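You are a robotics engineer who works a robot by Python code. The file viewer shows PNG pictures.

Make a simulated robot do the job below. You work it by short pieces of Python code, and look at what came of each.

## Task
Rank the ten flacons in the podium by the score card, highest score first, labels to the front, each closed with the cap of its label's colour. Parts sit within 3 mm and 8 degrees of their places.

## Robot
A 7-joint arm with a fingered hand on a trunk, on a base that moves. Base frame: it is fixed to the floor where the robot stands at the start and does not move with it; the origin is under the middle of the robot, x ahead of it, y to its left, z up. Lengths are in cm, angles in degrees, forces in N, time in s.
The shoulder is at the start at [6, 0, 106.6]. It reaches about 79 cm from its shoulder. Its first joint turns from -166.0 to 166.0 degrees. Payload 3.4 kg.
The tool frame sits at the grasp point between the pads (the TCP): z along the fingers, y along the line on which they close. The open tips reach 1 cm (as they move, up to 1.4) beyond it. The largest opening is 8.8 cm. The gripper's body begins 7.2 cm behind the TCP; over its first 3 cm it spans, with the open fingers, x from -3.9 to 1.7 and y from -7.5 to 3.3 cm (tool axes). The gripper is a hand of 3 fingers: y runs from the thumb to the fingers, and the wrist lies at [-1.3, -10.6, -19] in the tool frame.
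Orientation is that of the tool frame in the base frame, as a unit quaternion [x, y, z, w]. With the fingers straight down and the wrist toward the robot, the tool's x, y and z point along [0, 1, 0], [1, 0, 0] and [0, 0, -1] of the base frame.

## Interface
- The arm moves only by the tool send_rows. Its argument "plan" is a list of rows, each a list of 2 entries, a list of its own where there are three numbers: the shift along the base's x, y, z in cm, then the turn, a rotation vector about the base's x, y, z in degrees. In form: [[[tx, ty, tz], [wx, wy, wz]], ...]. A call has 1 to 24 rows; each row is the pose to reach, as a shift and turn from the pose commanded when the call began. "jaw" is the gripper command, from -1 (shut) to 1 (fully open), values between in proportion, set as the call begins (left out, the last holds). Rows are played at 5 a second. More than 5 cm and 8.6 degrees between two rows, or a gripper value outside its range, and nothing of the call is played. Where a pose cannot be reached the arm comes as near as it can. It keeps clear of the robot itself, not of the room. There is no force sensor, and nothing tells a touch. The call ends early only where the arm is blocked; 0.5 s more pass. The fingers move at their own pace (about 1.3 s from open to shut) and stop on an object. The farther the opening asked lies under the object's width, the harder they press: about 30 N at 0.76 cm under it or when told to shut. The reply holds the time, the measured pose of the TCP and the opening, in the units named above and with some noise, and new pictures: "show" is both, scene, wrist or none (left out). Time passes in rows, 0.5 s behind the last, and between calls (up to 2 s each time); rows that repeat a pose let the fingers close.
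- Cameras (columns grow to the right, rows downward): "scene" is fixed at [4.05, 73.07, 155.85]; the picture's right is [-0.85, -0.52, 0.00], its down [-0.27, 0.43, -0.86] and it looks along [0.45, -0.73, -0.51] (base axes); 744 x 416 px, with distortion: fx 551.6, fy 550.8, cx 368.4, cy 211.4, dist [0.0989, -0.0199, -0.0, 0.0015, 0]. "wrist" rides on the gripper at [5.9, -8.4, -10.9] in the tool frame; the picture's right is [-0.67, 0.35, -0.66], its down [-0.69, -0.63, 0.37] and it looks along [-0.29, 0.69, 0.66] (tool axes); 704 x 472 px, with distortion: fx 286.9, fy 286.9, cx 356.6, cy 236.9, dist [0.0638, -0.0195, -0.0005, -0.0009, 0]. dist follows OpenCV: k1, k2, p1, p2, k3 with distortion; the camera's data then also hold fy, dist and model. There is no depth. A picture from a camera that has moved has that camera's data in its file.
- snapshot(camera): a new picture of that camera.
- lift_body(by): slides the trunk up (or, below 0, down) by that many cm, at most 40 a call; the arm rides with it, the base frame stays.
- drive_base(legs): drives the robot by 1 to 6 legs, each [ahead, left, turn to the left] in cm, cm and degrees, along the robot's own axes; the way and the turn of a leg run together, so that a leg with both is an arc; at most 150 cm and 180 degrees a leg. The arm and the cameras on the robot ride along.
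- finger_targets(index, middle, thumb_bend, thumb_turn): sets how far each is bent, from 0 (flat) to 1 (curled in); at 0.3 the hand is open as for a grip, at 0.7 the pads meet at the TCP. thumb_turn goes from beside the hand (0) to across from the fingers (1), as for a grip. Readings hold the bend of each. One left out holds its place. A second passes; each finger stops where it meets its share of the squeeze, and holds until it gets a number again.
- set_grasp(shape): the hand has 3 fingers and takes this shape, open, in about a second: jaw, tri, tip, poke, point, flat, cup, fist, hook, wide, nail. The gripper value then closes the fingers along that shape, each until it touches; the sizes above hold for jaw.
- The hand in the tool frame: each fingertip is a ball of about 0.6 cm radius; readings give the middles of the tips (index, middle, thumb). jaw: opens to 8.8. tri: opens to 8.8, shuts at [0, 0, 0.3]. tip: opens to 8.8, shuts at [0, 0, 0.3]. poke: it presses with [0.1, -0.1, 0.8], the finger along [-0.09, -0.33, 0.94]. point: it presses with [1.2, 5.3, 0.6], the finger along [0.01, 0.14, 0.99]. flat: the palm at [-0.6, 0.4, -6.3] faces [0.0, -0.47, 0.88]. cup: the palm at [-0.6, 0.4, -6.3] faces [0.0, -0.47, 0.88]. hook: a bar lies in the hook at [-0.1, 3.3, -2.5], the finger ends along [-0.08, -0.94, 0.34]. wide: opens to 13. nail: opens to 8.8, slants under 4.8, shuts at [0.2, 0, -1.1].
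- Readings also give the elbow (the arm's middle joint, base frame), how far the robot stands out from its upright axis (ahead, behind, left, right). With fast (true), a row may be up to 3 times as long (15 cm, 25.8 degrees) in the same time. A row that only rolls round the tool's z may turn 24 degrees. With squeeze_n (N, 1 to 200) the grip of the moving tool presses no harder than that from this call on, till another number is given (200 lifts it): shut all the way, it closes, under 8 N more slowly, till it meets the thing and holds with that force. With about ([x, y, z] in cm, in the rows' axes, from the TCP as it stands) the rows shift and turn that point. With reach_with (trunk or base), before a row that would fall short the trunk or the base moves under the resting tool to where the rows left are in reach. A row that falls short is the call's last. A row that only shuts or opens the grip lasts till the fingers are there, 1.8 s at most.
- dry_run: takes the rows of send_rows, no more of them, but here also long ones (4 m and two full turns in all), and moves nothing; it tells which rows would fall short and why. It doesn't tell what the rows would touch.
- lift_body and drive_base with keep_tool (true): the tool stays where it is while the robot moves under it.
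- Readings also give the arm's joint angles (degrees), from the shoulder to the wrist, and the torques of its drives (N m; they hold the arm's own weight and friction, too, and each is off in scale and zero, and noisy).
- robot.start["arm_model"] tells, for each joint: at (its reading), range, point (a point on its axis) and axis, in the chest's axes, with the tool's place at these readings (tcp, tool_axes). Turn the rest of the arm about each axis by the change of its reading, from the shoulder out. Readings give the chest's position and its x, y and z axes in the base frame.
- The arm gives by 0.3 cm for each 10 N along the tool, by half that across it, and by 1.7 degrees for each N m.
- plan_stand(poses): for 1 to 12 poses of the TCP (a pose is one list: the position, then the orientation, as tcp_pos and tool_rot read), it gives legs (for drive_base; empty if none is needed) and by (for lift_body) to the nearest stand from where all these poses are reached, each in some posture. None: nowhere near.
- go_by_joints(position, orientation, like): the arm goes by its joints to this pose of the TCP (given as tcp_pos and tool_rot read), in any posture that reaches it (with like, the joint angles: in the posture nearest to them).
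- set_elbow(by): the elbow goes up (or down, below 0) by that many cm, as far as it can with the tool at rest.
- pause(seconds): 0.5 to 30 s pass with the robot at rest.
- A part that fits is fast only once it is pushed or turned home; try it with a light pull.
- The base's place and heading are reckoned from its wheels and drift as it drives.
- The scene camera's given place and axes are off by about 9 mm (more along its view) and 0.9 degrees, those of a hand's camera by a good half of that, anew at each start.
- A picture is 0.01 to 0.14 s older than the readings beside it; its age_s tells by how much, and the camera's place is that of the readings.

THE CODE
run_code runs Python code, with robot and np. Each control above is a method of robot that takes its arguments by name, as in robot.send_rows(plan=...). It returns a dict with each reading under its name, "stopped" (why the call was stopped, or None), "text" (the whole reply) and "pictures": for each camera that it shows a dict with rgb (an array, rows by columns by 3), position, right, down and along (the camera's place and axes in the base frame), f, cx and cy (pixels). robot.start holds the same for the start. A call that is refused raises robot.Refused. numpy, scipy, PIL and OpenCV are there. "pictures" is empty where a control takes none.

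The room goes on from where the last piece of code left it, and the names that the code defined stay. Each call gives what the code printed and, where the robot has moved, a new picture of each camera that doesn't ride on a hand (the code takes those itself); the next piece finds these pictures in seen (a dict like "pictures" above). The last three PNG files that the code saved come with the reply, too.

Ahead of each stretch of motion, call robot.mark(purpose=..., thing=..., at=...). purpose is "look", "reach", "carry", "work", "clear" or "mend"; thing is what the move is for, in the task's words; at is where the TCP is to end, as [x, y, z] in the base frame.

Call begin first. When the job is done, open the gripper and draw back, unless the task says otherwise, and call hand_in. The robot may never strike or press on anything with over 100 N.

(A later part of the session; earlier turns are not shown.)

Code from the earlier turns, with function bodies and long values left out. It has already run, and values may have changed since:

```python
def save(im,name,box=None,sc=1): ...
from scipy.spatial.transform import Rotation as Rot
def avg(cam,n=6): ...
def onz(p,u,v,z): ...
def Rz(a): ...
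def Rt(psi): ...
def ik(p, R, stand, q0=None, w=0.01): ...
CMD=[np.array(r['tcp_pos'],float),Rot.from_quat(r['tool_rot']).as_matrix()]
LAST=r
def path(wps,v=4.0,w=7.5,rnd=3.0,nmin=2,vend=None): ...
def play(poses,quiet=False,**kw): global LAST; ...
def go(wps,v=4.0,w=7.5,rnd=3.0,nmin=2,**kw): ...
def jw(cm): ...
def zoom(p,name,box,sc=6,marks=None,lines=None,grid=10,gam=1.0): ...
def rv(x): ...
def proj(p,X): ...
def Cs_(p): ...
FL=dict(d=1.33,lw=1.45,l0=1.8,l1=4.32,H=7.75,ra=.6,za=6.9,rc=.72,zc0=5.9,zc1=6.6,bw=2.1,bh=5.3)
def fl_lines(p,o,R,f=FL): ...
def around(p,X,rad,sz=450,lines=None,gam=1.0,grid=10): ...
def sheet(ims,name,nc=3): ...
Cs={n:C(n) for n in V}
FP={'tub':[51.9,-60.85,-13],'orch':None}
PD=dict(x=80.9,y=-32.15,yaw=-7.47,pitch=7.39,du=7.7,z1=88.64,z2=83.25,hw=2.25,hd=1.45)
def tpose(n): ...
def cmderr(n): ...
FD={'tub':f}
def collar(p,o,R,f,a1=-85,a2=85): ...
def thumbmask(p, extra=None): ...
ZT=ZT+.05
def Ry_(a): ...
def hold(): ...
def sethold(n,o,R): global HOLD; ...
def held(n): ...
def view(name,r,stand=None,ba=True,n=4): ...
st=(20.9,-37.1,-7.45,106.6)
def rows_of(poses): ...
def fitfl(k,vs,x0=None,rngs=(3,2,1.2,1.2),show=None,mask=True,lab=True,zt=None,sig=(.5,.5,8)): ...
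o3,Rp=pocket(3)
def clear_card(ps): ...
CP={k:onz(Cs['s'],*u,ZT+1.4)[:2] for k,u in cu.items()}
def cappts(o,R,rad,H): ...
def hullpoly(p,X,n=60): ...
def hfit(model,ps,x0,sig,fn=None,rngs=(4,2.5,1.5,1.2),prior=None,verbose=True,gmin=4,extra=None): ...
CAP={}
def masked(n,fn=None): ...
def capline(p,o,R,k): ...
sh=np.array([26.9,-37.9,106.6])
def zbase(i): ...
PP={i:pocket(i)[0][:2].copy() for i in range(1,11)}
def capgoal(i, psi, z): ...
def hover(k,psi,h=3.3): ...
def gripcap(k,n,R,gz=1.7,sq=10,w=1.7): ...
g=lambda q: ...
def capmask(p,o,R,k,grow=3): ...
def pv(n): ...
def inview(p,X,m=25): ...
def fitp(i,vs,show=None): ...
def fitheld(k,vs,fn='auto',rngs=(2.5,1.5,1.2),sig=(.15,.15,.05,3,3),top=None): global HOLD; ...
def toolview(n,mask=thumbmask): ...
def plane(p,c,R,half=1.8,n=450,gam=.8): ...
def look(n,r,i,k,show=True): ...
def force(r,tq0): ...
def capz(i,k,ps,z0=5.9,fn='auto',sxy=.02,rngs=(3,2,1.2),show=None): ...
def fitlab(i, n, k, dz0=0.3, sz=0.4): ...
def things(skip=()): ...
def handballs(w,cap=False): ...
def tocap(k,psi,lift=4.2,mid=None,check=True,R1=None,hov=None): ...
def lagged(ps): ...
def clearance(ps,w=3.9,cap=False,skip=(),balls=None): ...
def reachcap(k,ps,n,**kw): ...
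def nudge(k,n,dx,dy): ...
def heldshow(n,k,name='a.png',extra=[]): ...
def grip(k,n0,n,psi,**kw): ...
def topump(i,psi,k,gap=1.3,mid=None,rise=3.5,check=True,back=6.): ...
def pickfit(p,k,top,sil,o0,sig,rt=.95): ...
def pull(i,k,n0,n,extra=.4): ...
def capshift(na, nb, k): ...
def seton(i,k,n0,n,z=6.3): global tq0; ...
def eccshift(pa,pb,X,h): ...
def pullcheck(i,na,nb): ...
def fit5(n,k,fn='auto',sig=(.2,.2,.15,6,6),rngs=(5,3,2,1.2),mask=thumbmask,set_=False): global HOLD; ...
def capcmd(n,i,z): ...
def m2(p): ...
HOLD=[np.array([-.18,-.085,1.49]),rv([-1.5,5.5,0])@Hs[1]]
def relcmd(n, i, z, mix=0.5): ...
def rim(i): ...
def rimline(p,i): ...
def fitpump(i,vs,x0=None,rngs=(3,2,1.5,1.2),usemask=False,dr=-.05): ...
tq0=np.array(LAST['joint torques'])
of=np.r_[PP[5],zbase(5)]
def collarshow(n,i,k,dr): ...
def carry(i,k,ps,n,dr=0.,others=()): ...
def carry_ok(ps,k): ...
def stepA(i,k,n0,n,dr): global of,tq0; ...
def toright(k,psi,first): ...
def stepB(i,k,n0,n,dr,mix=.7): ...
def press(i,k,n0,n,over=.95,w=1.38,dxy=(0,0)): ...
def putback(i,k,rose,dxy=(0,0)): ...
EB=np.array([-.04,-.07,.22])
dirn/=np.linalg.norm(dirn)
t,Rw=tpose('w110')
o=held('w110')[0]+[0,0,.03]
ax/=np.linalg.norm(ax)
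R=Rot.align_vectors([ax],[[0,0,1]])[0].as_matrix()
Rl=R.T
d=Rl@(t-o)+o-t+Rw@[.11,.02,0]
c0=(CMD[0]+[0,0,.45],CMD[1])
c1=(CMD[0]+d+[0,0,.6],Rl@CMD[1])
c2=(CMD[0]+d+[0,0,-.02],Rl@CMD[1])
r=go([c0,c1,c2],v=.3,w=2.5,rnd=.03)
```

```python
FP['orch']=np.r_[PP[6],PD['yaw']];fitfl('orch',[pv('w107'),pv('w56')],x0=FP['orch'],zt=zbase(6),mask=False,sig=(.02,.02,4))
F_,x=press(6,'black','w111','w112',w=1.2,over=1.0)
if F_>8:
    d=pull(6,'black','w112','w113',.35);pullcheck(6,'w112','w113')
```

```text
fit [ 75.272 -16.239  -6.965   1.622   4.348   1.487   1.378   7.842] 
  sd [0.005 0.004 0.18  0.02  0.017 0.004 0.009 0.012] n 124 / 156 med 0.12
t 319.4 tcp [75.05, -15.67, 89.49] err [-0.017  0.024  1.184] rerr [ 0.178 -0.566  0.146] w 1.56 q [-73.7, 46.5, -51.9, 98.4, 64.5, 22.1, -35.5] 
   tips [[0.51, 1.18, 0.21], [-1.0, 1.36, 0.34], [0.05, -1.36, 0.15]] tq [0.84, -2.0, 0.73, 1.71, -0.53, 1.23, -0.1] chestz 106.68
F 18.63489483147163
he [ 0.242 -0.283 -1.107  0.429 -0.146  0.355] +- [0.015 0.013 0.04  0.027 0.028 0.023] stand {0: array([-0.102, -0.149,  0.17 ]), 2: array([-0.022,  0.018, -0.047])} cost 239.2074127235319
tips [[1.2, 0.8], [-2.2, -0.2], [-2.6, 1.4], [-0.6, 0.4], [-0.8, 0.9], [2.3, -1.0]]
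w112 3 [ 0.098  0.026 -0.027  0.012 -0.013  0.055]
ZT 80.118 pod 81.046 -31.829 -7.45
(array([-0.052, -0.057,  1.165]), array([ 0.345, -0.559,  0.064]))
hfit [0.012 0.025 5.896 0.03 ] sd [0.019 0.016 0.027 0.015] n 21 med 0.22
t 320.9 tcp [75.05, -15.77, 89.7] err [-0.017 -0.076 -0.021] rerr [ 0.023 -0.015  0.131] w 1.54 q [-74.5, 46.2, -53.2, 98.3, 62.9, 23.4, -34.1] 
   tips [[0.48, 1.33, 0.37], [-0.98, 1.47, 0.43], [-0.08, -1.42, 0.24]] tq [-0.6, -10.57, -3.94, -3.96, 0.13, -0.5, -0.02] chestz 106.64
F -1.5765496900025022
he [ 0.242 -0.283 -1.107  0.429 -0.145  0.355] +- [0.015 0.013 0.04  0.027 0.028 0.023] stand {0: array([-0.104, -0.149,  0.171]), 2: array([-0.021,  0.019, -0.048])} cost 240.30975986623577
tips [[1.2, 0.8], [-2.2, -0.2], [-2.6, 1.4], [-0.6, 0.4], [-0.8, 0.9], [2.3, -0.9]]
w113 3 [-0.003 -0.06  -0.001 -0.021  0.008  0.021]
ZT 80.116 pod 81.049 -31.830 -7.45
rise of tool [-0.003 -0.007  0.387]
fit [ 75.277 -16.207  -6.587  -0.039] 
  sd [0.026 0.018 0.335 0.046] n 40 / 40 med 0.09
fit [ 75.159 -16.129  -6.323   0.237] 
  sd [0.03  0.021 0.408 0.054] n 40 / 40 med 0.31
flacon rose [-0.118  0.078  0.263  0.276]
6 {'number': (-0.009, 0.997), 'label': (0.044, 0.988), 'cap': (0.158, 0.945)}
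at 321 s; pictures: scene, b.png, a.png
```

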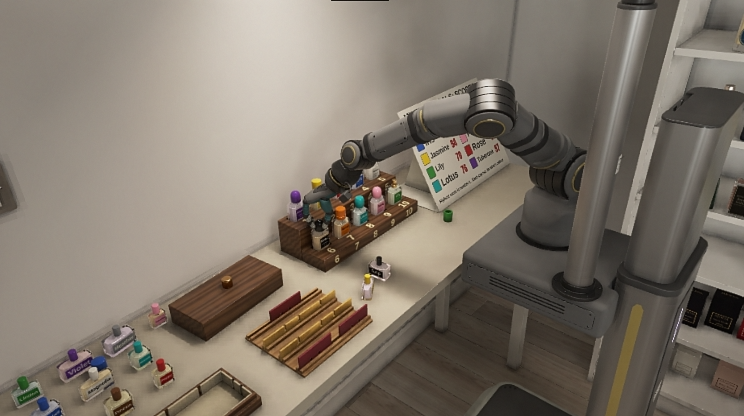

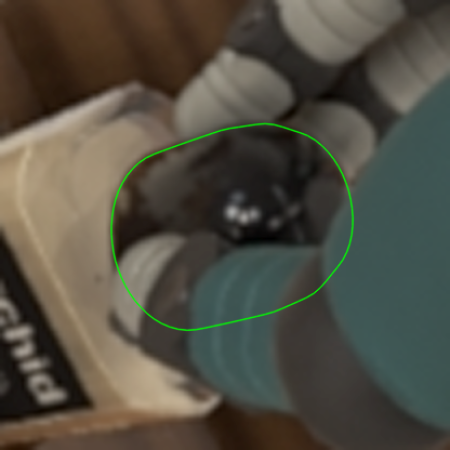

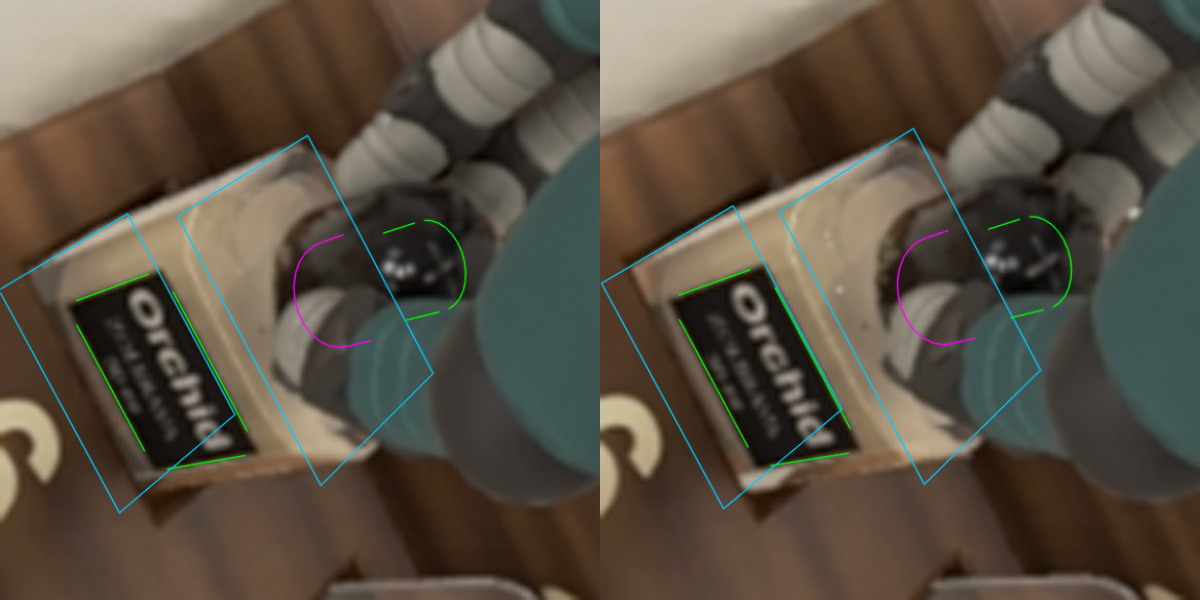

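```python
r=go([(CMD[0]+[0.03,0,.32],None)],v=.6);view('w114',r);print(tpose('w114')[0]-tpose('w113')[0])
pullcheck(6,'w113','w114');pullcheck(6,'w112','w114')
sheet([around(Cs[n],of+[0,0,5],4.5,600,fl_lines(Cs[n],of,Rz(FP['orch'][2]),FD['orch']),gam=.7,grid=0) for n in('w112','w114')],'a.png',2)
```

```text
t 321.9 tcp [75.13, -15.77, 90.22] err [ 0.033 -0.076  0.179] rerr [ 0.023 -0.015  0.131] w 1.61 q [-74.9, 45.9, -53.7, 98.3, 62.4, 23.9, -33.6] 
   tips [[0.55, 1.16, 0.26], [-0.9, 1.42, 0.41], [-0.08, -1.42, 0.24]] tq [-0.61, -10.51, -4.08, -3.83, 0.05, -0.39, 0.06] chestz 106.65
he [ 0.24  -0.283 -1.107  0.427 -0.141  0.352] +- [0.015 0.013 0.04  0.027 0.028 0.022] stand {0: array([-0.107, -0.152,  0.171]), 2: array([-0.019,  0.02 , -0.048])} cost 243.7702668831845
tips [[1.2, 0.8], [-2.2, -0.2], [-2.6, 1.4], [-0.6, 0.4], [-0.8, 0.9], [2.2, -0.9]]
w114 4 [ 0.047 -0.044 -0.07   0.003 -0.007  0.061]
ZT 80.116 pod 81.050 -31.828 -7.45
[-0.005  0.006  0.397]
6 {'number': (-0.002, 0.998), 'label': (0.342, 0.99), 'cap': (0.382, 0.975)}
6 {'number': (-0.012, 0.994), 'label': None, 'cap': (0.542, 0.958)}
at 322 s; pictures: scene, a.png
```

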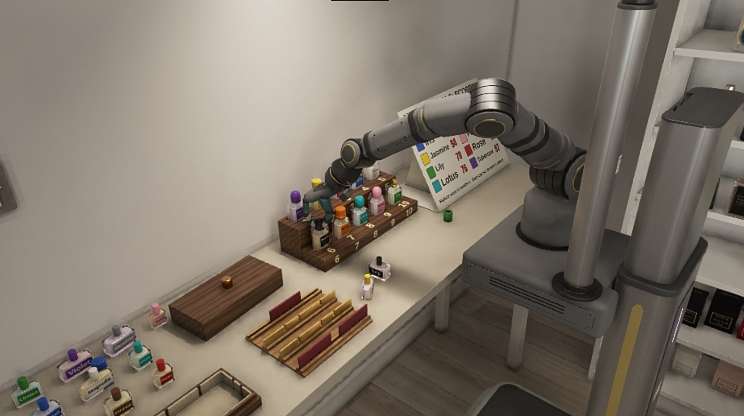

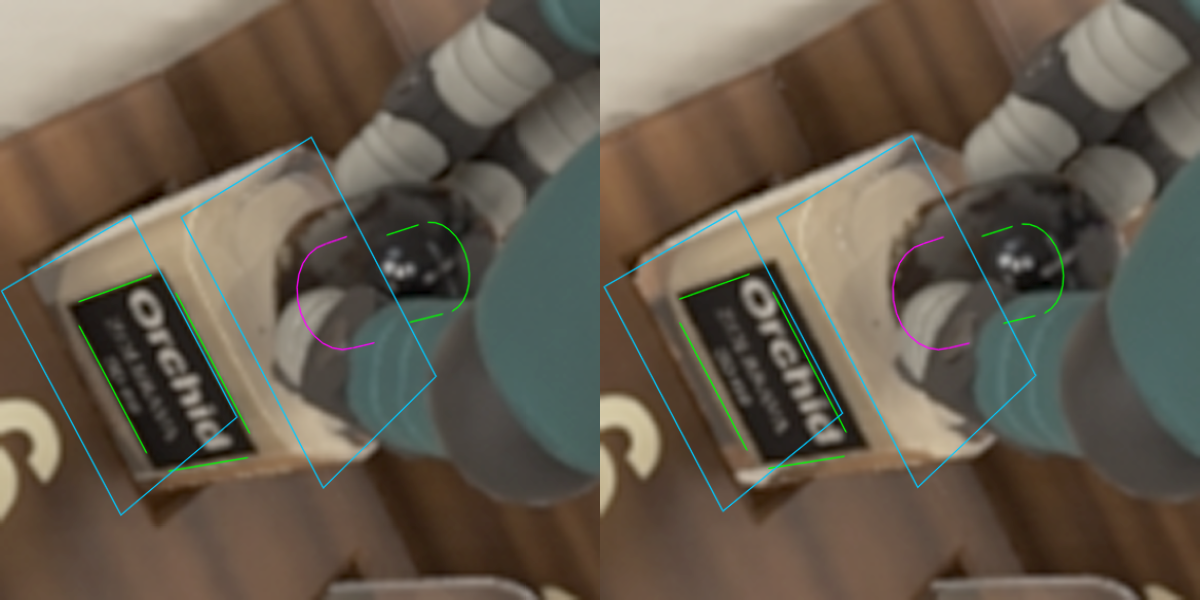

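```python
putback(6,'black',.62)
S=Cs_(avg('scene',8))
gp=lambda x:cappts(np.r_[x[:2],ZT+2.76],rv([180,0,0]),CAP['green']['rad'],2.76)
vs=[n for n in list(Cs)[list(Cs).index('w52'):] if inview(masked(n),np.r_[CP['green'],ZT+1.0],8)];print(vs)
sheet([around(Cs[n],np.r_[CP['green'],ZT+1.4],2.6,360,[np.vstack([hullpoly(Cs[n],gp(CP['green']),80)[0]])],gam=.8,grid=0) for n in vs]+[around(S,np.r_[CP['green'],ZT+1.4],2.6,360,[hullpoly(S,gp(CP['green']),80)[0]],gam=.8,grid=0)],'a.png',4)
```

```text
t 323.0 tcp [75.1, -15.76, 89.41] err [ 0.003 -0.066  0.189] rerr [0.183 0.007 0.131] w 1.63 q [-74.0, 46.3, -52.4, 98.3, 63.2, 22.8, -34.4] 
   tips [[0.55, 1.16, 0.26], [-0.98, 1.38, 0.35], [-0.08, -1.42, 0.24]] tq [-0.11, -8.06, -2.59, -2.86, 0.0, -0.12, 0.02] chestz 106.69
F 3.783026496918952
['w105']
at 325 s; pictures: scene, a.png
```

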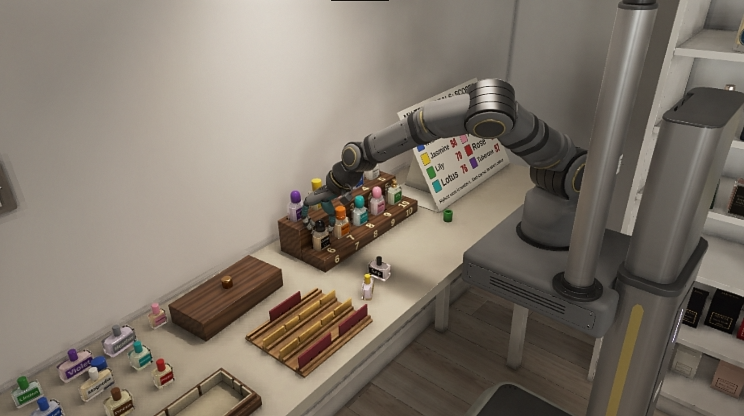

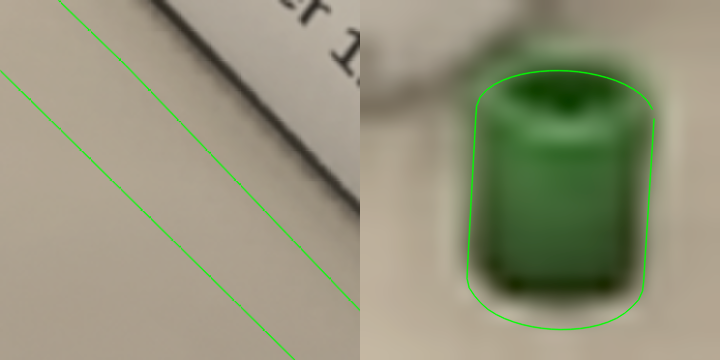

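```python
def edgeview(n):
    p=masked(n);M=p['mask'].copy();M[:4]=True;p['mask']=M;return p
ps_=[edgeview('w90'),edgeview('w91')]
x,tg=hfit(gp,ps_,CP['green']+[.2,-.4],[.5,.5],None,(9,6,3,1.5));print(x)
CP['green']=x
sheet([around(Cs[n],np.r_[x,ZT+1.4],2.6,400,[hullpoly(Cs[n],gp(x),80)[0]],gam=.8,grid=0) for n in('w90','w91','w53','w55')]+[around(S,np.r_[x,ZT+1.4],2.6,400,[hullpoly(S,gp(x),80)[0]],gam=.8,grid=0)],'a.png',3)
print((np.r_[x,80]-o3)@Rp)
```

```text
hfit [ 56.176 -48.803] sd [0.01  0.007] n 33 med 0.08
[ 56.176 -48.803]
[-22.466 -20.017  -8.958]
at 325 s; pictures: a.png
```

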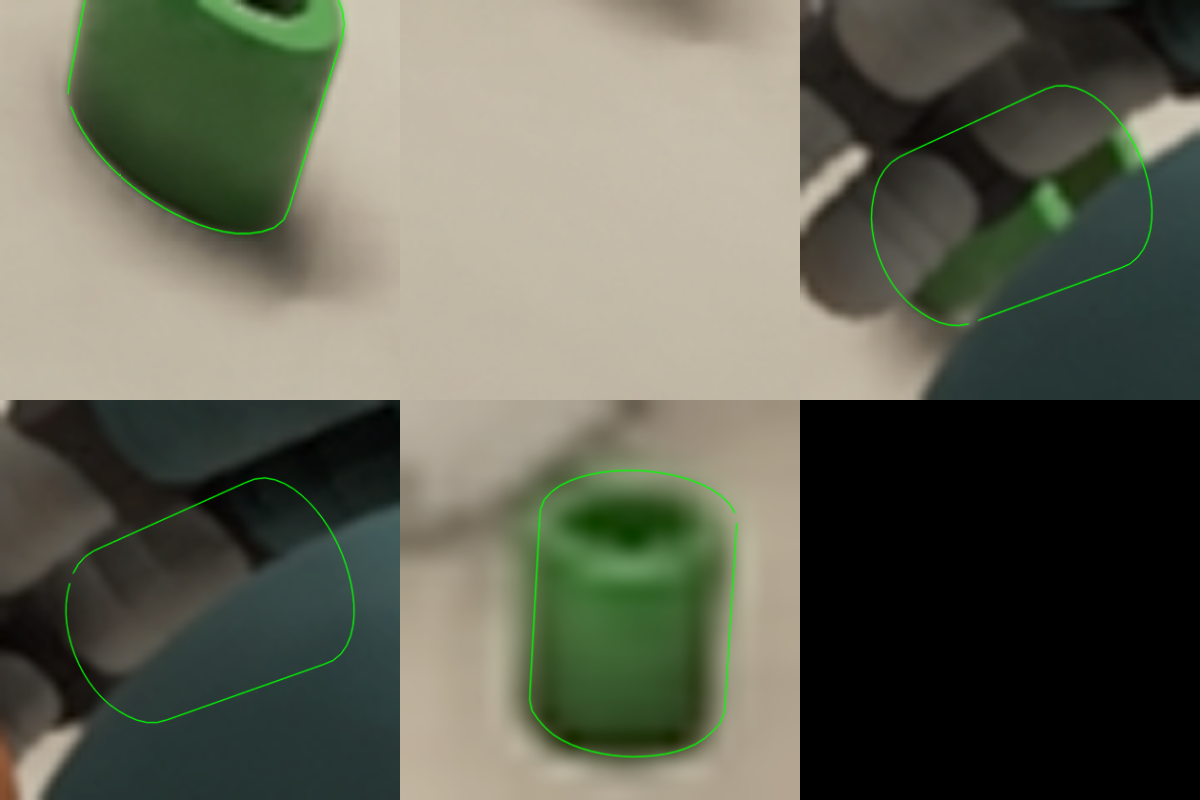

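```python
G=np.array([-.12,.03,.3])
def RL(psi,a): return Rt(psi)@Ry_(a)
def at(C_,R,back=0): return (np.array(C_)-R@G-R[:,2]*back,R)
Cg=np.r_[CP['green'],ZT+1.42];L=np.array([61.5,-35,ZT+1.22])
a=CMD[0]+[0,0,4.7]
seq=[(a,CMD[1]),(a+[-5,-1,0],CMD[1]),(np.array([63,-32,92.]),RL(-5,-25)),at(Cg+[0,0,1.5],RL(-20,-50),4.5),at(Cg,RL(-20,-50)),at(Cg+[.5,2,3],RL(-18,-45)),at(L+[2,-2,4.5],RL(-5,0)),at(L+[0,0,2],RL(0,40)),at(L,RL(0,40)),
     at(L,RL(0,40),3.5),at(L+[2,0,5],RL(0,-5)),at(L,RL(0,-50),3.5),at(L,RL(0,-50)),at(L+[2,0,4],RL(0,-5)),at(L,RL(0,40)),at(L,RL(0,40),3.5),at(L+[0,0,4],RL(40,0)),at(L,RL(40,0))]
print(robot.dry_run(plan=rows_of(seq))['text'])
q=np.array(LAST['joint angles'])
for P_,R_ in seq:
    q,e=ik(P_,R_,st,q);print(P_.round(1),round(np.linalg.norm(P_+R_@[-1.3,-10.6,-19]-sh),1),q.round(0),round(e,2),round(clear_card([(P_,R_)]),1))
```

```text
every row is in reach
fingertips at the last pose, as now bent (base frame): [[63.0, -33.0, 81.5], [63.7, -34.2, 81.6], [59.4, -36.6, 81.5]]
[ 75.1 -15.7  93.9] 43.2 [-79.  44. -60.  97.  57.  29. -28.] 0.0 31.6
[ 70.1 -16.7  93.9] 38.4 [-91.  36. -65. 111.  55.  24. -29.] 0.0 31.5
[ 63. -32.  92.] 29.7 [-111.   58.  -88.  133.   49.   26.  -14.] 0.0 18.8
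[ 57.4 -45.3  86. ] 27.9 [-103.   84.  -73.  137.   47.   27.   -2.] 0.0 5.6
[ 56.3 -48.5  81.6] 27.4 [-96.  84. -62. 138.  52.  15.  -2.] 0.0 2.0
[ 56.7 -46.5  84.7] 25.7 [-99.  74. -69. 142.  51.  14.  -7.] 0.0 4.4
[ 63.5 -36.9  86.1] 26.0 [-88.  69. -83. 141. 119.  51. -72.] 0.0 12.0
[ 61.5 -35.1  83.6] 27.7 [-52.  68. -63. 137. 132.  94. -86.] 0.0 8.8
[ 61.5 -35.1  81.6] 28.4 [-50.  70. -59. 135. 135.  94. -87.] 0.0 8.3
[ 61.5 -37.4  84.3] 28.4 [-48.  69. -65. 135. 129.  97. -86.] 0.0 6.8
[ 63.5 -34.9  86.6] 26.2 [-95.  84. -87. 141. 119.  59. -64.] 0.0 14.6
[ 61.5 -32.   83.7] 32.5 [-124.  116.  -79.  126.   78.   51.  -16.] 0.0 19.4
[ 61.5 -34.7  81.4] 31.7 [-123.  116.  -73.  128.   82.   45.  -18.] 0.0 16.5
[ 63.5 -34.9  85.6] 26.3 [-96. 102. -88. 140. 126.  71. -55.] 0.0 14.5
[ 61.5 -35.1  81.6] 28.4 [-62.  94. -67. 135. 153. 108. -68.] 0.0 8.3
[ 61.5 -37.4  84.3] 28.4 [-58.  95. -73. 135. 149. 113. -67.] 0.0 6.8
[ 61.4 -34.9  85.6] 27.7 [-76. 113. -91. 137. 145. 113. -92.] 0.0 13.1
[ 61.4 -34.9  81.6] 28.3 [-79. 114. -82. 136. 150. 108. -94.] 0.0 11.6
at 325 s; pictures: scene
```

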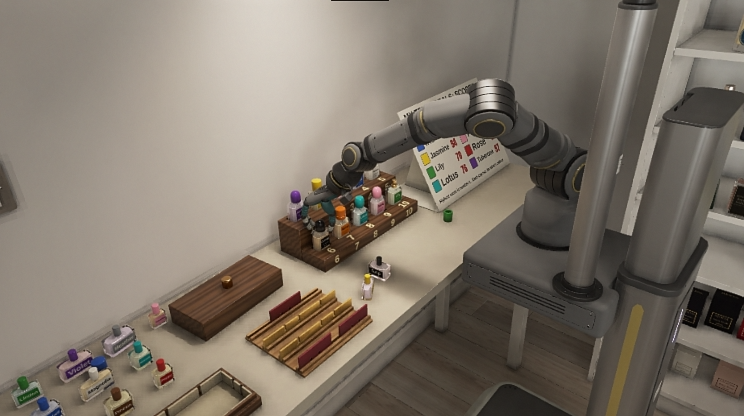

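```python
print((onz(Cs['w83'],324,107.3,ZT)-o3)@Rp,(onz(Cs['w52'],239,424,ZT)-o3)@Rp,(onz(Cs['w90'],232.5,48,ZT)-o3)@Rp)
L=np.array([60.8,-35,ZT+1.22])
R1=RL(-20,-50);hv=at(Cg+[0,0,1.2],R1,3.8)
wps=[(a,None),(a+[-5,-1,0],None),(np.array([64,-30,93.]),RL(-3,-22)),(hv[0]+[.6,2.2,2.2],RL(-18,-47)),(hv[0]-EB*[1,1,0],R1)]
ps=path(wps,v=3.6,w=7,rnd=2.2);print(len(ps),clearance(ps),robot.dry_run(plan=rows_of(ps))['text'])
print(clearance(ps+[at(Cg,R1)],skip=('green',)))
```

```text
[-12.69   18.825  -8.843] [-12.854 -19.056  -8.843] [-18.196 -21.843  -8.843]
14 {'p6': 0.42, 'b6': 0.68, 'b1': 1.29, 'p1': 2.44, 'green': 2.87, 'p7': 3.02} every row is in reach
fingertips at the last pose, as now bent (base frame): [[59.7, -46.5, 84.8], [59.2, -47.2, 86.0], [54.8, -45.1, 85.2]]
{'p6': 0.42, 'table': 0.43, 'b6': 0.68, 'b1': 1.29, 'card': 1.98, 'p1': 2.44}
at 325 s; pictures: scene
```

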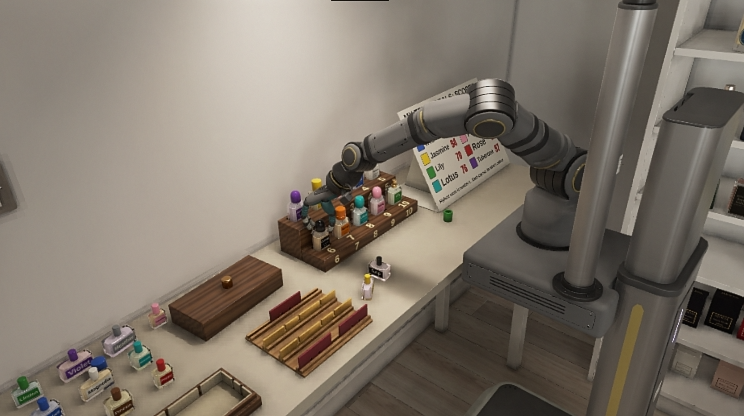

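```python
robot.mark(purpose='mend',thing='green cap',at=at(Cg,R1)[0].round(1).tolist())
r=play(ps);p=view('w115',r);print(cmderr('w115'),r['elbow'])
sheet([around(p,np.r_[CP['green'],ZT+1.4],2.6,600,[hullpoly(p,gp(CP['green']),80)[0]],gam=.8,grid=0)],'a.png');save(p['rgb'],'w.png',sc=2)
```

```text
t 328.3 tcp [57.23, -45.62, 85.31] err [-0.058  0.079  0.031] rerr [ 0.003 -0.184 -0.05 ] w 3.92 q [-101.3, 82.1, -70.9, 136.9, 44.1, 23.5, 1.1] 
   tips [[0.51, 2.45, 0.36], [-0.99, 2.47, 0.28], [-0.06, -2.59, 0.29]] tq [0.43, -6.56, -4.56, 0.39, -0.13, -0.38, 0.01] chestz 106.56
he [ 0.24  -0.284 -1.13   0.431 -0.139  0.353] +- [0.015 0.013 0.035 0.027 0.028 0.022] stand {0: array([-0.109, -0.154,  0.175]), 2: array([-0.016,  0.023, -0.051])} cost 244.83275028934108
tips [[1.0, 0.9], [-2.4, -0.1], [-2.8, 1.5], [-0.8, 0.5], [-1.0, 1.0], [2.0, -1.0]]
w115 3 [ 0.042  0.024 -0.015  0.05  -0.002 -0.   ]
ZT 80.136 pod 81.051 -31.828 -7.46
(array([-0.101,  0.04 ,  0.176]), array([ 0.138, -0.131, -0.116])) [28.31, -11.69, 109.14]
at 328 s; pictures: scene, a.png, w.png
```

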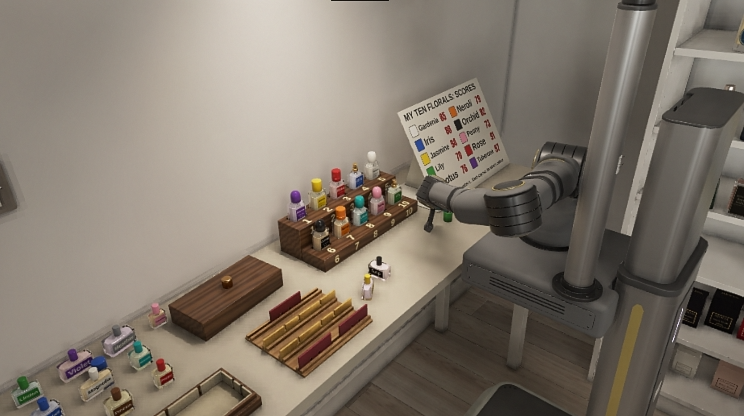

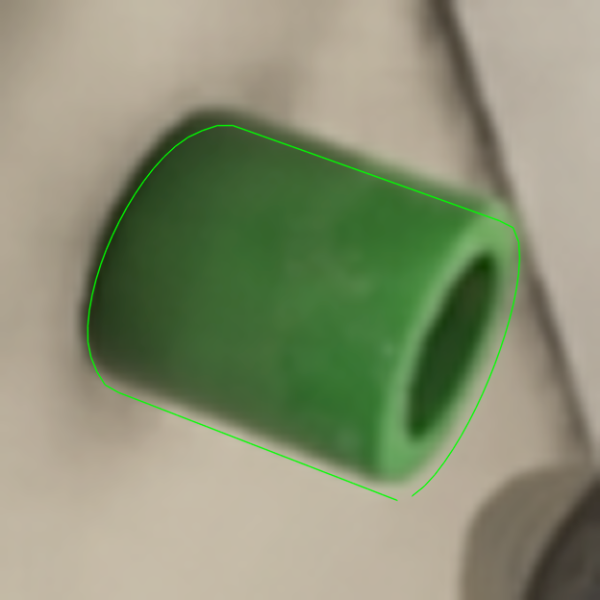

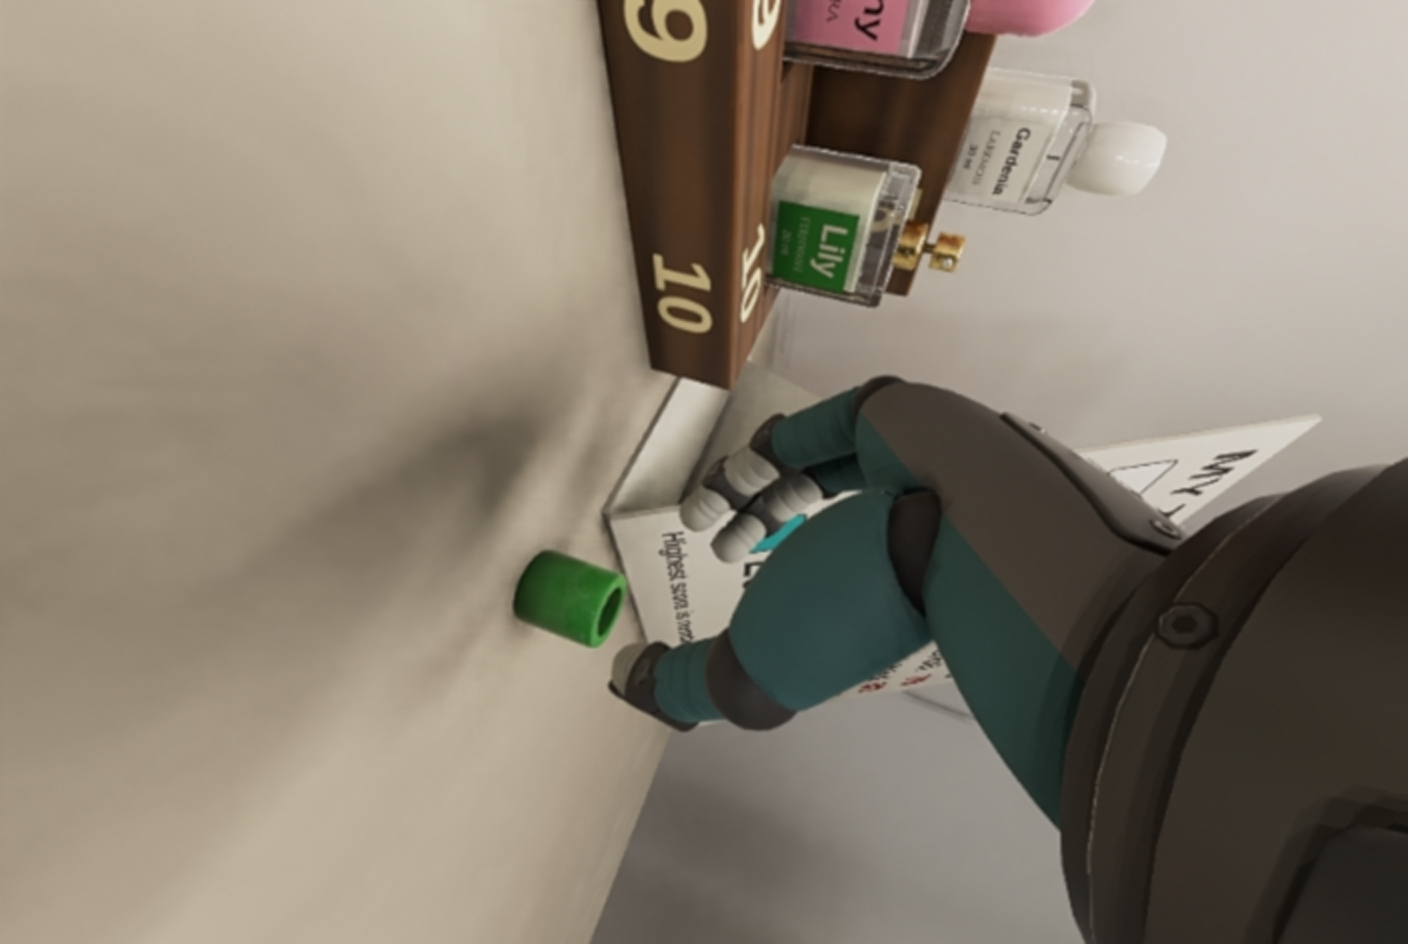

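```python
x,_=hfit(lambda x:cappts(np.r_[x[:2],ZT+x[2]],rv([180,0,0]),CAP['green']['rad']+x[3],x[2]),[edgeview('w90'),masked('w115')],np.r_[CP['green'],2.72,0],[.3,.3,.05,.03],None,(4,2.5,1.5,1.2))
CP['green']=x[:2];CAP['green']['H']=x[2];CAP['green']['rad']=CAP['green']['rad']+x[3];HG=x[2]
Cg=np.r_[CP['green'],ZT+1.45]
def to_cmd2(n,t,R,mix=.7):
    e,er=cmderr(n);e=mix*e+(1-mix)*np.array([-.06,-.03,.22]);return t-e,rv(-er*.5)@R
tg=at(Cg,R1);c=to_cmd2('w115',*tg);pre=(c[0]-R1[:,2]*2.2+[0,0,.4],c[1])
go([pre,c],v=1.8,rnd=1,quiet=True)
r=play(hold(),jaw=jw(1.72),squeeze_n=10)
p=view('w116',r);print(cmderr('w116'),tpose('w116')[0]-tg[0])
og=np.r_[CP['green'],ZT+HG];Rg0=rv([180,0,0]);sethold('w116',og,Rg0)
def gshow(n): return zoom(Cs[n],None,(290,245,400,340),7,gam=.8,lines=[capline(toolview(n),*HOLD,'green')])
sheet([gshow('w116')],'a.png')
```

```text
hfit [ 56.255 -48.741   2.604   0.018] sd [0.004 0.006 0.009 0.003] n 86 med 0.20
t 331.5 tcp [56.49, -48.53, 81.78] err [ 0.07  -0.069  0.282] rerr [ 0.245 -0.314 -0.179] w 2.0 q [-94.1, 82.2, -62.3, 137.2, 47.9, 13.5, 1.0] 
   tips [[0.57, 1.6, 0.31], [-0.87, 1.52, 0.28], [-0.01, -1.62, 0.16]] tq [-0.15, -6.24, -4.55, 0.78, -0.09, -0.25, 0.05] chestz 106.56
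he [ 0.239 -0.284 -1.12   0.429 -0.137  0.354] +- [0.014 0.013 0.032 0.027 0.027 0.022] stand {0: array([-0.108, -0.151,  0.173]), 2: array([-0.015,  0.023, -0.051])} cost 245.50266634057016
tips [[1.1, 0.8], [-2.3, -0.2], [-2.7, 1.4], [-0.7, 0.4], [-0.9, 0.9], [2.1, -1.0]]
w116 1 [-0.003 -0.015  0.045  0.011 -0.031 -0.01 ]
ZT 80.126 pod 81.052 -31.828 -7.46
(array([-0.049,  0.038,  0.234]), array([ 0.227, -0.252, -0.141])) [0.04  0.019 0.045]
HOLD [-0.981  0.002 -0.386] [ -22.832 -128.577   10.431]
at 332 s; pictures: scene, a.png
```

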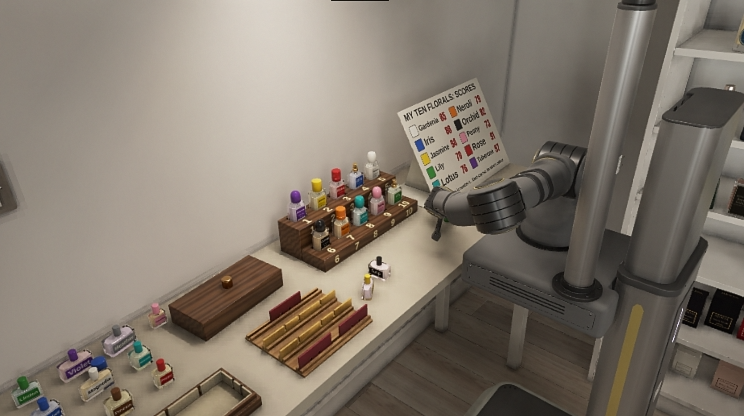

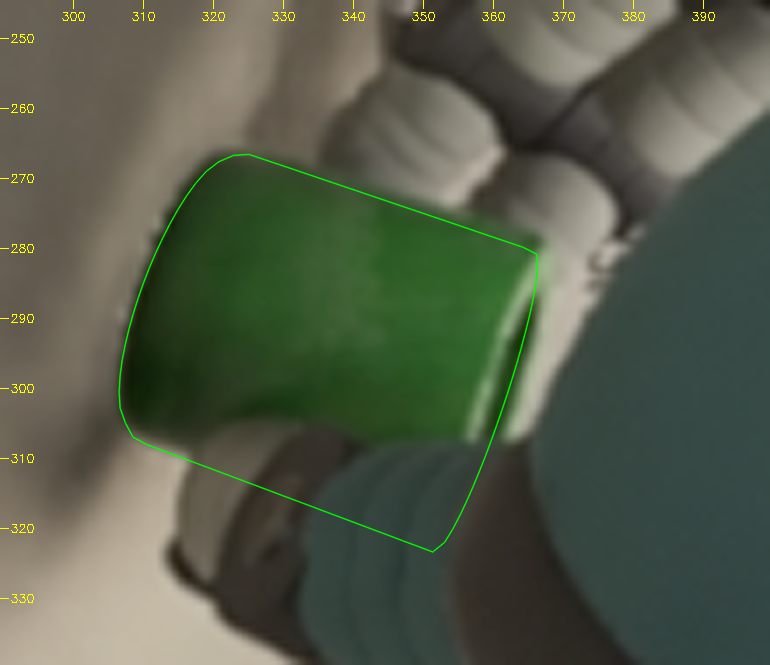

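```python
CAP['green']['H']=HG=2.66
R2=RL(0,40)
def cap_balls(w=2.): return handballs(w)+[((-.12,0,.3),1.75)]
wps=[at(Cg+[.3,1,2.2],RL(-19,-47)),at(np.array([62,-39.5,84.6]),RL(-8,-12)),at(np.array([62.3,-36.5,84.4]),RL(-2,12)),at(L+[.1,0,1.7],RL(0,38)),at(L+[0,0,.9],R2)]
ps=path(wps,v=3,w=7,rnd=1.5);print(len(ps),clearance(ps,skip=('green',),balls=cap_balls()),[round(np.linalg.norm(P_+R_@[-1.3,-10.6,-19]-sh),1) for P_,R_ in ps])
print('podium front',min(-12.7-((P_+R_@np.array(c_)-o3)@Rp)[0]-r_ for P_,R_ in ps for c_,r_ in cap_balls() if (P_+R_@np.array(c_))[2]-r_<84))
d=robot.dry_run(plan=rows_of(ps))['text'];print(d)
if d.startswith('every'):
    robot.mark(purpose='mend',thing='green cap',at=at(L,R2)[0].round(1).tolist())
    r=play(ps);p=view('w117',r);print(cmderr('w117'));sheet([gshow('w116'),gshow('w117')],'a.png',2);save(p['rgb'],'w.png',sc=2)
```

```text
16 {'table': -0.39, 'card': 1.94, 'b9': 3.78, 'p9': 4.41, 'b10': 5.14, 'b8': 6.68} [np.float64(26.9), np.float64(26.0), np.float64(25.6), np.float64(25.3), np.float64(25.1), np.float64(25.1), np.float64(25.2), np.float64(25.0), np.float64(24.8), np.float64(24.9), np.float64(25.1), np.float64(25.3), np.float64(25.7), np.float64(26.4), np.float64(27.0), np.float64(27.5)]
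podium front 2.5847286166151746
every row is in reach
fingertips at the last pose, as now bent (base frame): [[62.4, -34.6, 82.8], [62.3, -35.6, 81.9], [59.2, -35.0, 82.5]]
t 336.0 tcp [60.81, -35.12, 82.62] err [ 0.04  -0.019  0.077] rerr [ 0.098  0.007 -0.256] w 1.98 q [25.6, 33.7, 8.5, 137.5, -72.9, -44.7, 63.7] 
   tips [[0.55, 1.47, 0.31], [-0.87, 1.52, 0.28], [-0.01, -1.62, 0.16]] tq [-0.23, -7.45, 1.17, -2.15, 0.15, -0.58, -0.03] chestz 106.59
he [ 0.239 -0.283 -1.133  0.429 -0.138  0.357] +- [0.014 0.013 0.03  0.027 0.027 0.022] stand {0: array([-0.106, -0.146,  0.17 ]), 2: array([-0.011,  0.022, -0.053])} cost 247.44556246708802
tips [[0.9, 0.9], [-2.5, -0.1], [-2.8, 1.5], [-0.9, 0.5], [-1.1, 1.0], [1.9, -1.0]]
w117 6 [ 0.042 -0.048 -0.014 -0.067  0.019 -0.029]
ZT 80.140 pod 81.056 -31.831 -7.46
(array([-0.113, -0.11 ,  0.217]), array([ 0.101,  0.083, -0.351]))
at 336 s; pictures: scene, a.png, w.png
```

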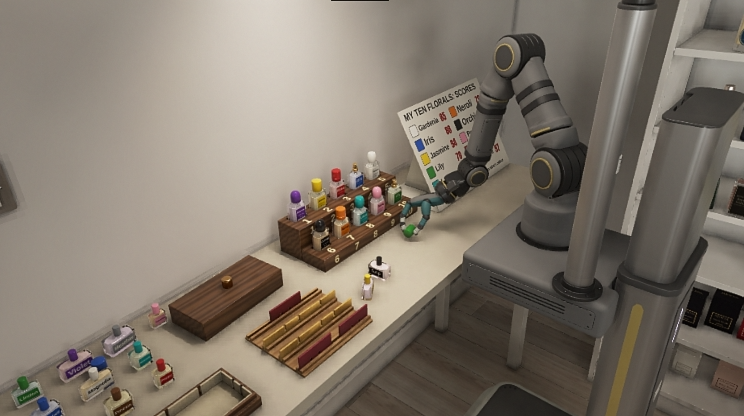

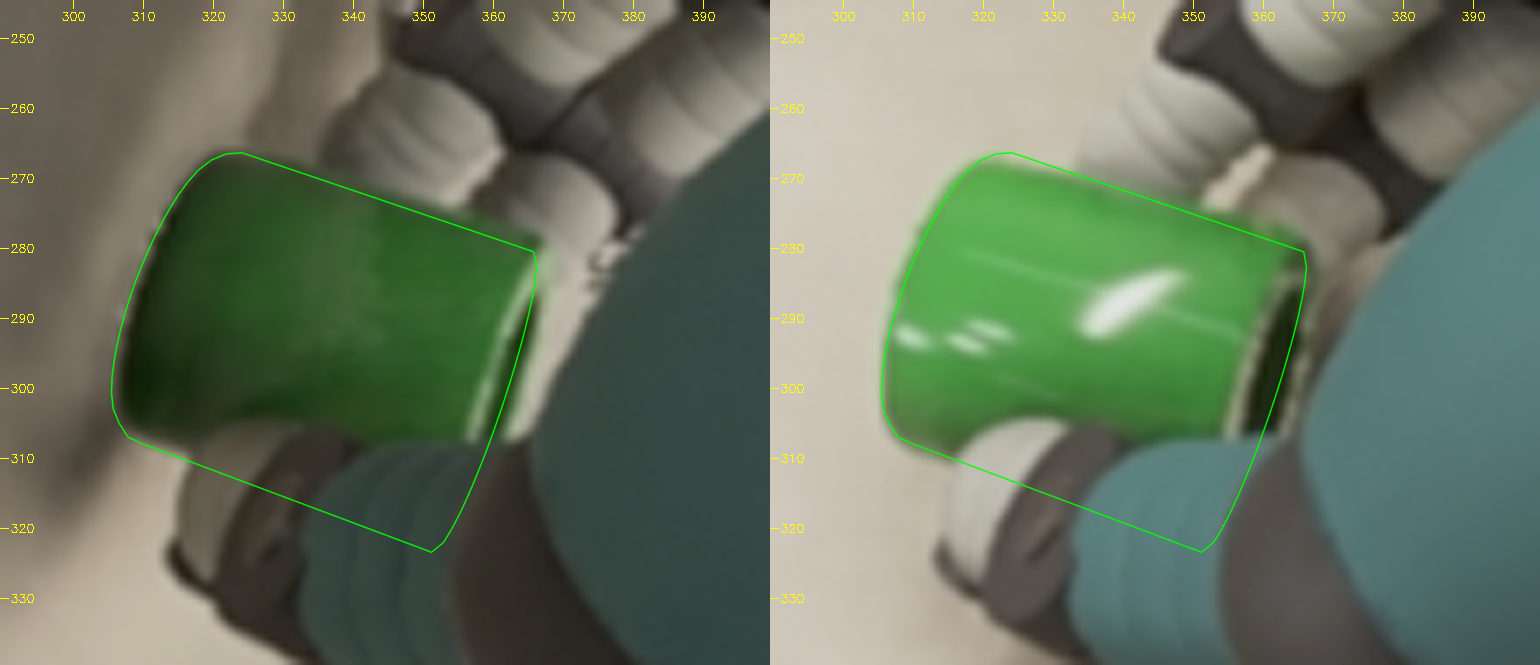

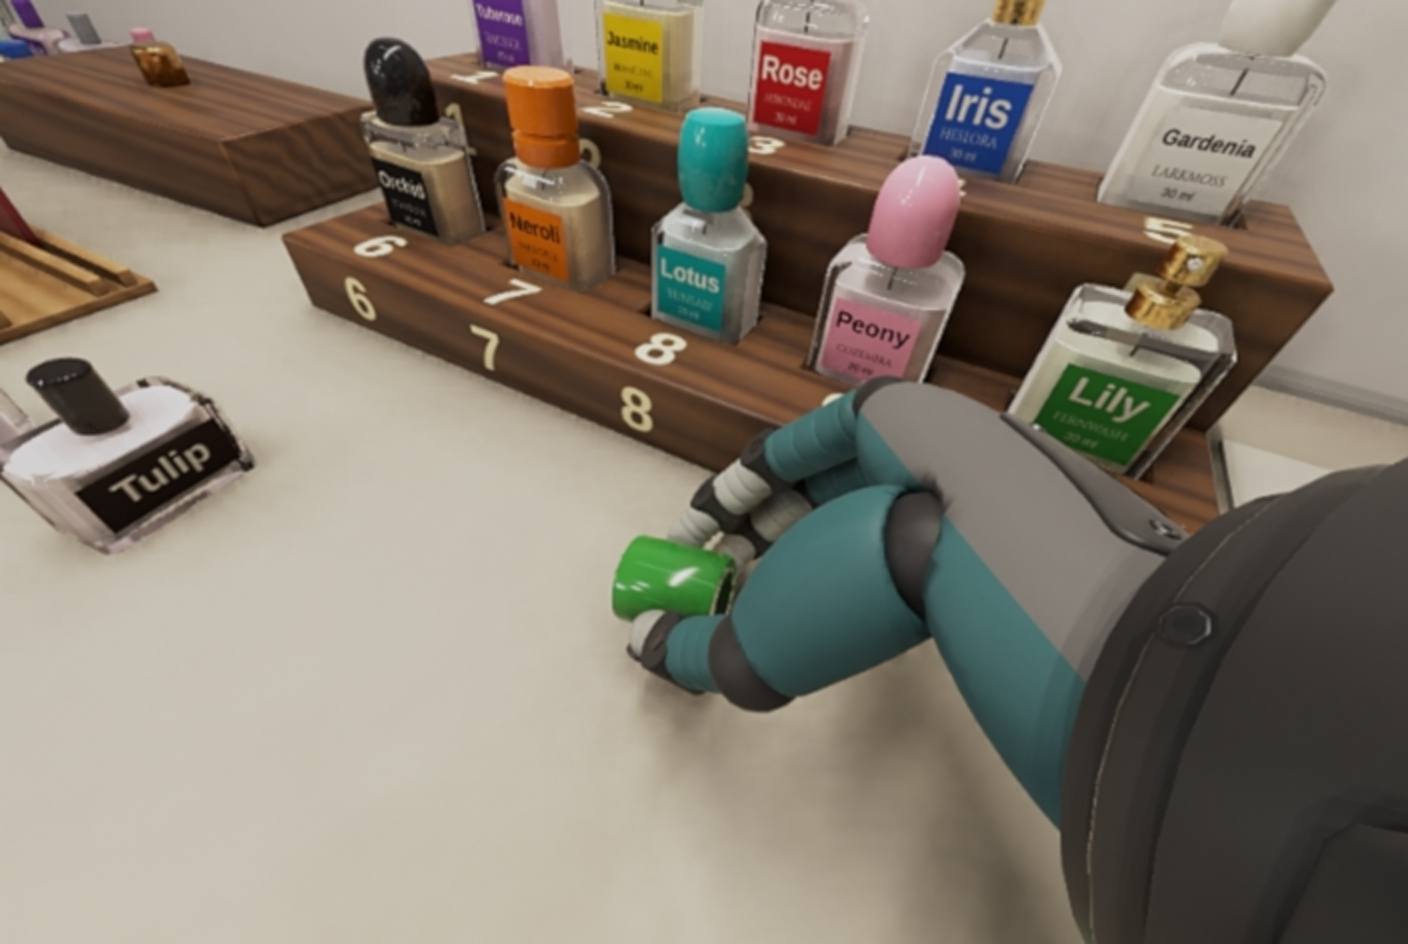

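```python
im=fit5('w117','green',None,sig=(.1,.06,.1,5,5),set_=True);sheet([im],'a.png')
o,Rc=held('w117');ctr=o+Rc[:,2]*HG/2;print('centre',ctr,'axis',Rc[:,2])
t,Rw=tpose('w117');print('tips z',[(t+Rw@np.array(x_))[2]-ZT for x_ in LAST['fingertips']],'cap lowest',min(cappts(o,Rc,CAP['green']['rad'],HG)[:,2])-ZT)
```

```text
hfit [ 0.011 -0.004 -0.024  1.489 -6.583] sd [0.016 0.032 0.045 0.79  0.68 ] n 47 med 0.14
foot [-0.867  0.021 -0.518] axis [ 0.685 -0.02   0.729]
centre [ 60.653 -34.887  82.442] axis [-0.014  0.993 -0.116]
tips z [np.float64(2.7349819128252335), np.float64(1.8431875687628434), np.float64(2.49347031352265)] cap lowest 0.9625211429088125
at 336 s; pictures: a.png
```

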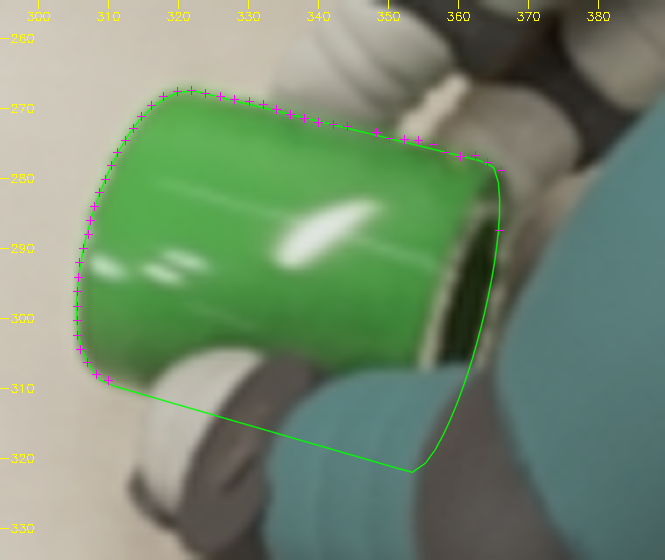

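```python
D=rv([6.0,0,0]);print(D@Rc[:,2])
tg=np.r_[ctr[:2],ZT+1.2]+D@(t-ctr)
r=go([(CMD[0]+(tg-t),D@CMD[1])],v=.5,w=3)
r=play(hold(),jaw=jw(3.9))
p=view('w118',r);print(cmderr('w118'))
Lo=np.r_[ctr[:2],ZT+1.2];LR=D@Rc;LR=Rot.align_vectors([[LR[0,2],LR[1,2],0]],[LR[:,2]])[0].as_matrix()@LR
sheet([zoom(p,None,(290,245,400,340),7,gam=.8,lines=[capline(p,Lo-LR[:,2]*HG/2,LR,'green')])],'a.png')
```

```text
[-0.014  1.    -0.012]
t 337.2 tcp [60.82, -35.13, 81.53] err [0.05  0.002 0.125] rerr [-0.124  0.011  0.181] w 2.05 q [27.8, 40.3, 7.8, 133.6, -77.0, -49.7, 65.6] 
   tips [[0.55, 1.47, 0.31], [-0.87, 1.52, 0.28], [-0.01, -1.62, 0.16]] tq [0.23, -7.37, 0.76, -1.45, -0.09, -0.32, -0.05] chestz 106.6
t 339.0 tcp [60.79, -35.28, 81.64] err [ 0.02  -0.148  0.235] rerr [-0.05  -0.276  0.235] w 4.05 q [27.9, 40.3, 7.8, 133.7, -76.9, -49.9, 65.4] 
   tips [[0.47, 2.47, 0.4], [-0.89, 2.92, 0.27], [0.04, -2.51, 0.26]] tq [-0.16, -7.51, 0.46, -0.99, -0.11, 0.17, -0.06] chestz 106.6
he [ 0.237 -0.282 -1.143  0.43  -0.136  0.361] +- [0.014 0.013 0.027 0.026 0.027 0.022] stand {0: array([-0.107, -0.145,  0.172]), 2: array([-0.007,  0.022, -0.056])} cost 250.48754617865546
tips [[0.8, 0.9], [-2.6, -0.1], [-3.0, 1.5], [-1.0, 0.5], [-1.2, 1.0], [1.8, -0.9]]
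w118 7 [ 0.069 -0.014 -0.063 -0.005  0.052 -0.058]
ZT 80.150 pod 81.059 -31.834 -7.47
(array([-0.1 , -0.08,  0.26]), array([-0.127, -0.216,  0.088]))
at 339 s; pictures: scene, a.png
```

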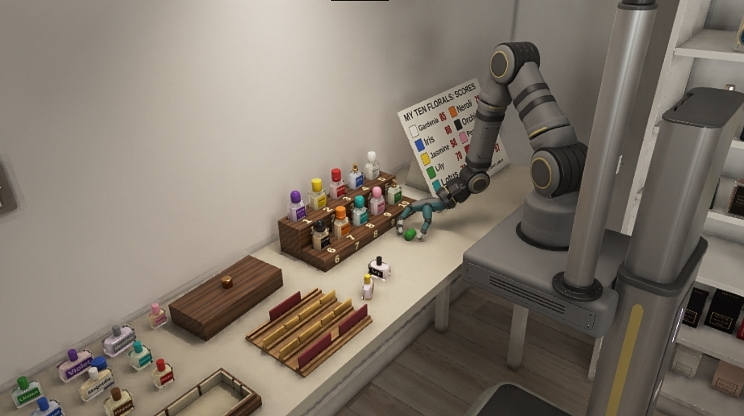

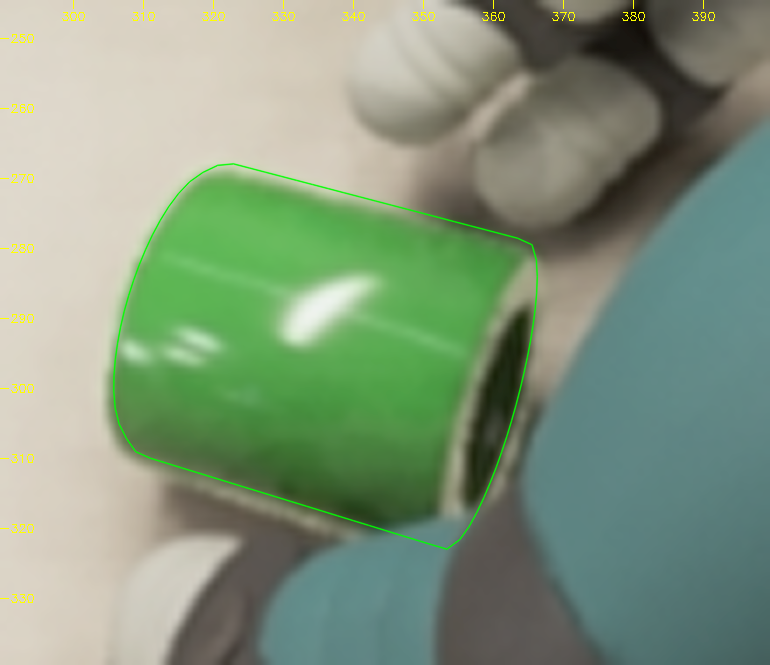

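```python
def lying(x):
    R=Rz(x[2])@rv([-90,0,0]);return np.r_[x[:2],ZT+1.2]-R[:,2]*HG/2,R
x,_=hfit(lambda x:cappts(*lying(x),CAP['green']['rad'],HG),[masked('w118',thumbmask)],np.r_[Lo[:2],1.],[.2,.2,4],None,(3,2,1.2));LX=x
Lc=np.r_[x[:2],ZT+1.2];psiL=x[2]
R3=RL(psiL,-50)
wps=[at(Lc+[0,-.3,2.9],RL(psiL,38)),at(Lc+[1.9,0,3.6],RL(psiL,14)),at(Lc+[1.9,0,3.6],RL(psiL,-12)),at(Lc+[.1,.2,3.2],RL(psiL,-42)),at(Lc+[0,0,1.4]-EB*[1,1,0],R3)]
CP['green']=Lc[:2].copy()
ps=path(wps,v=2.5,w=7,rnd=1.);print(len(ps),clearance(ps),[round(np.linalg.norm(P_+R_@[-1.3,-10.6,-19]-sh),1) for P_,R_ in ps])
# distance of the hand's balls to the lying cap
def capgap(ps,w=3.9):
    o,R=lying(LX);m=9
    for P_,R_ in lagged(ps)+ps:
        for c_,r_ in handballs(w):
            q=R.T@(P_+EB*[1,1,.4]+R_@np.array(c_)-o);dr=np.hypot(q[0],q[1])-1.2;dz=max(-q[2],q[2]-HG);m=min(m,(np.hypot(dr,dz) if dr>0 and dz>0 else max(dr,dz))-r_)
    return round(m,2)
print('gap to cap',capgap(ps));d=robot.dry_run(plan=rows_of(ps))['text'];print(d)
```

```text
hfit [ 60.581 -34.888   0.22 ] sd [0.01  0.007 0.485] n 37 med 0.21
16 {'table': -0.11, 'green': 0.52, 'b9': 3.39, 'tulip': 3.56, 'p9': 4.45, 'b8': 4.62} [np.float64(28.0), np.float64(26.4), np.float64(25.7), np.float64(25.4), np.float64(25.3), np.float64(25.2), np.float64(25.1), np.float64(25.2), np.float64(25.6), np.float64(25.9), np.float64(26.3), np.float64(26.9), np.float64(27.7), np.float64(28.8), np.float64(29.9), np.float64(30.5)]
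gap to cap 0.57
every row is in reach
fingertips at the last pose, as now bent (base frame): [[63.1, -34.5, 82.3], [63.5, -35.3, 83.5], [58.0, -34.8, 82.8]]
at 339 s; pictures: scene
```

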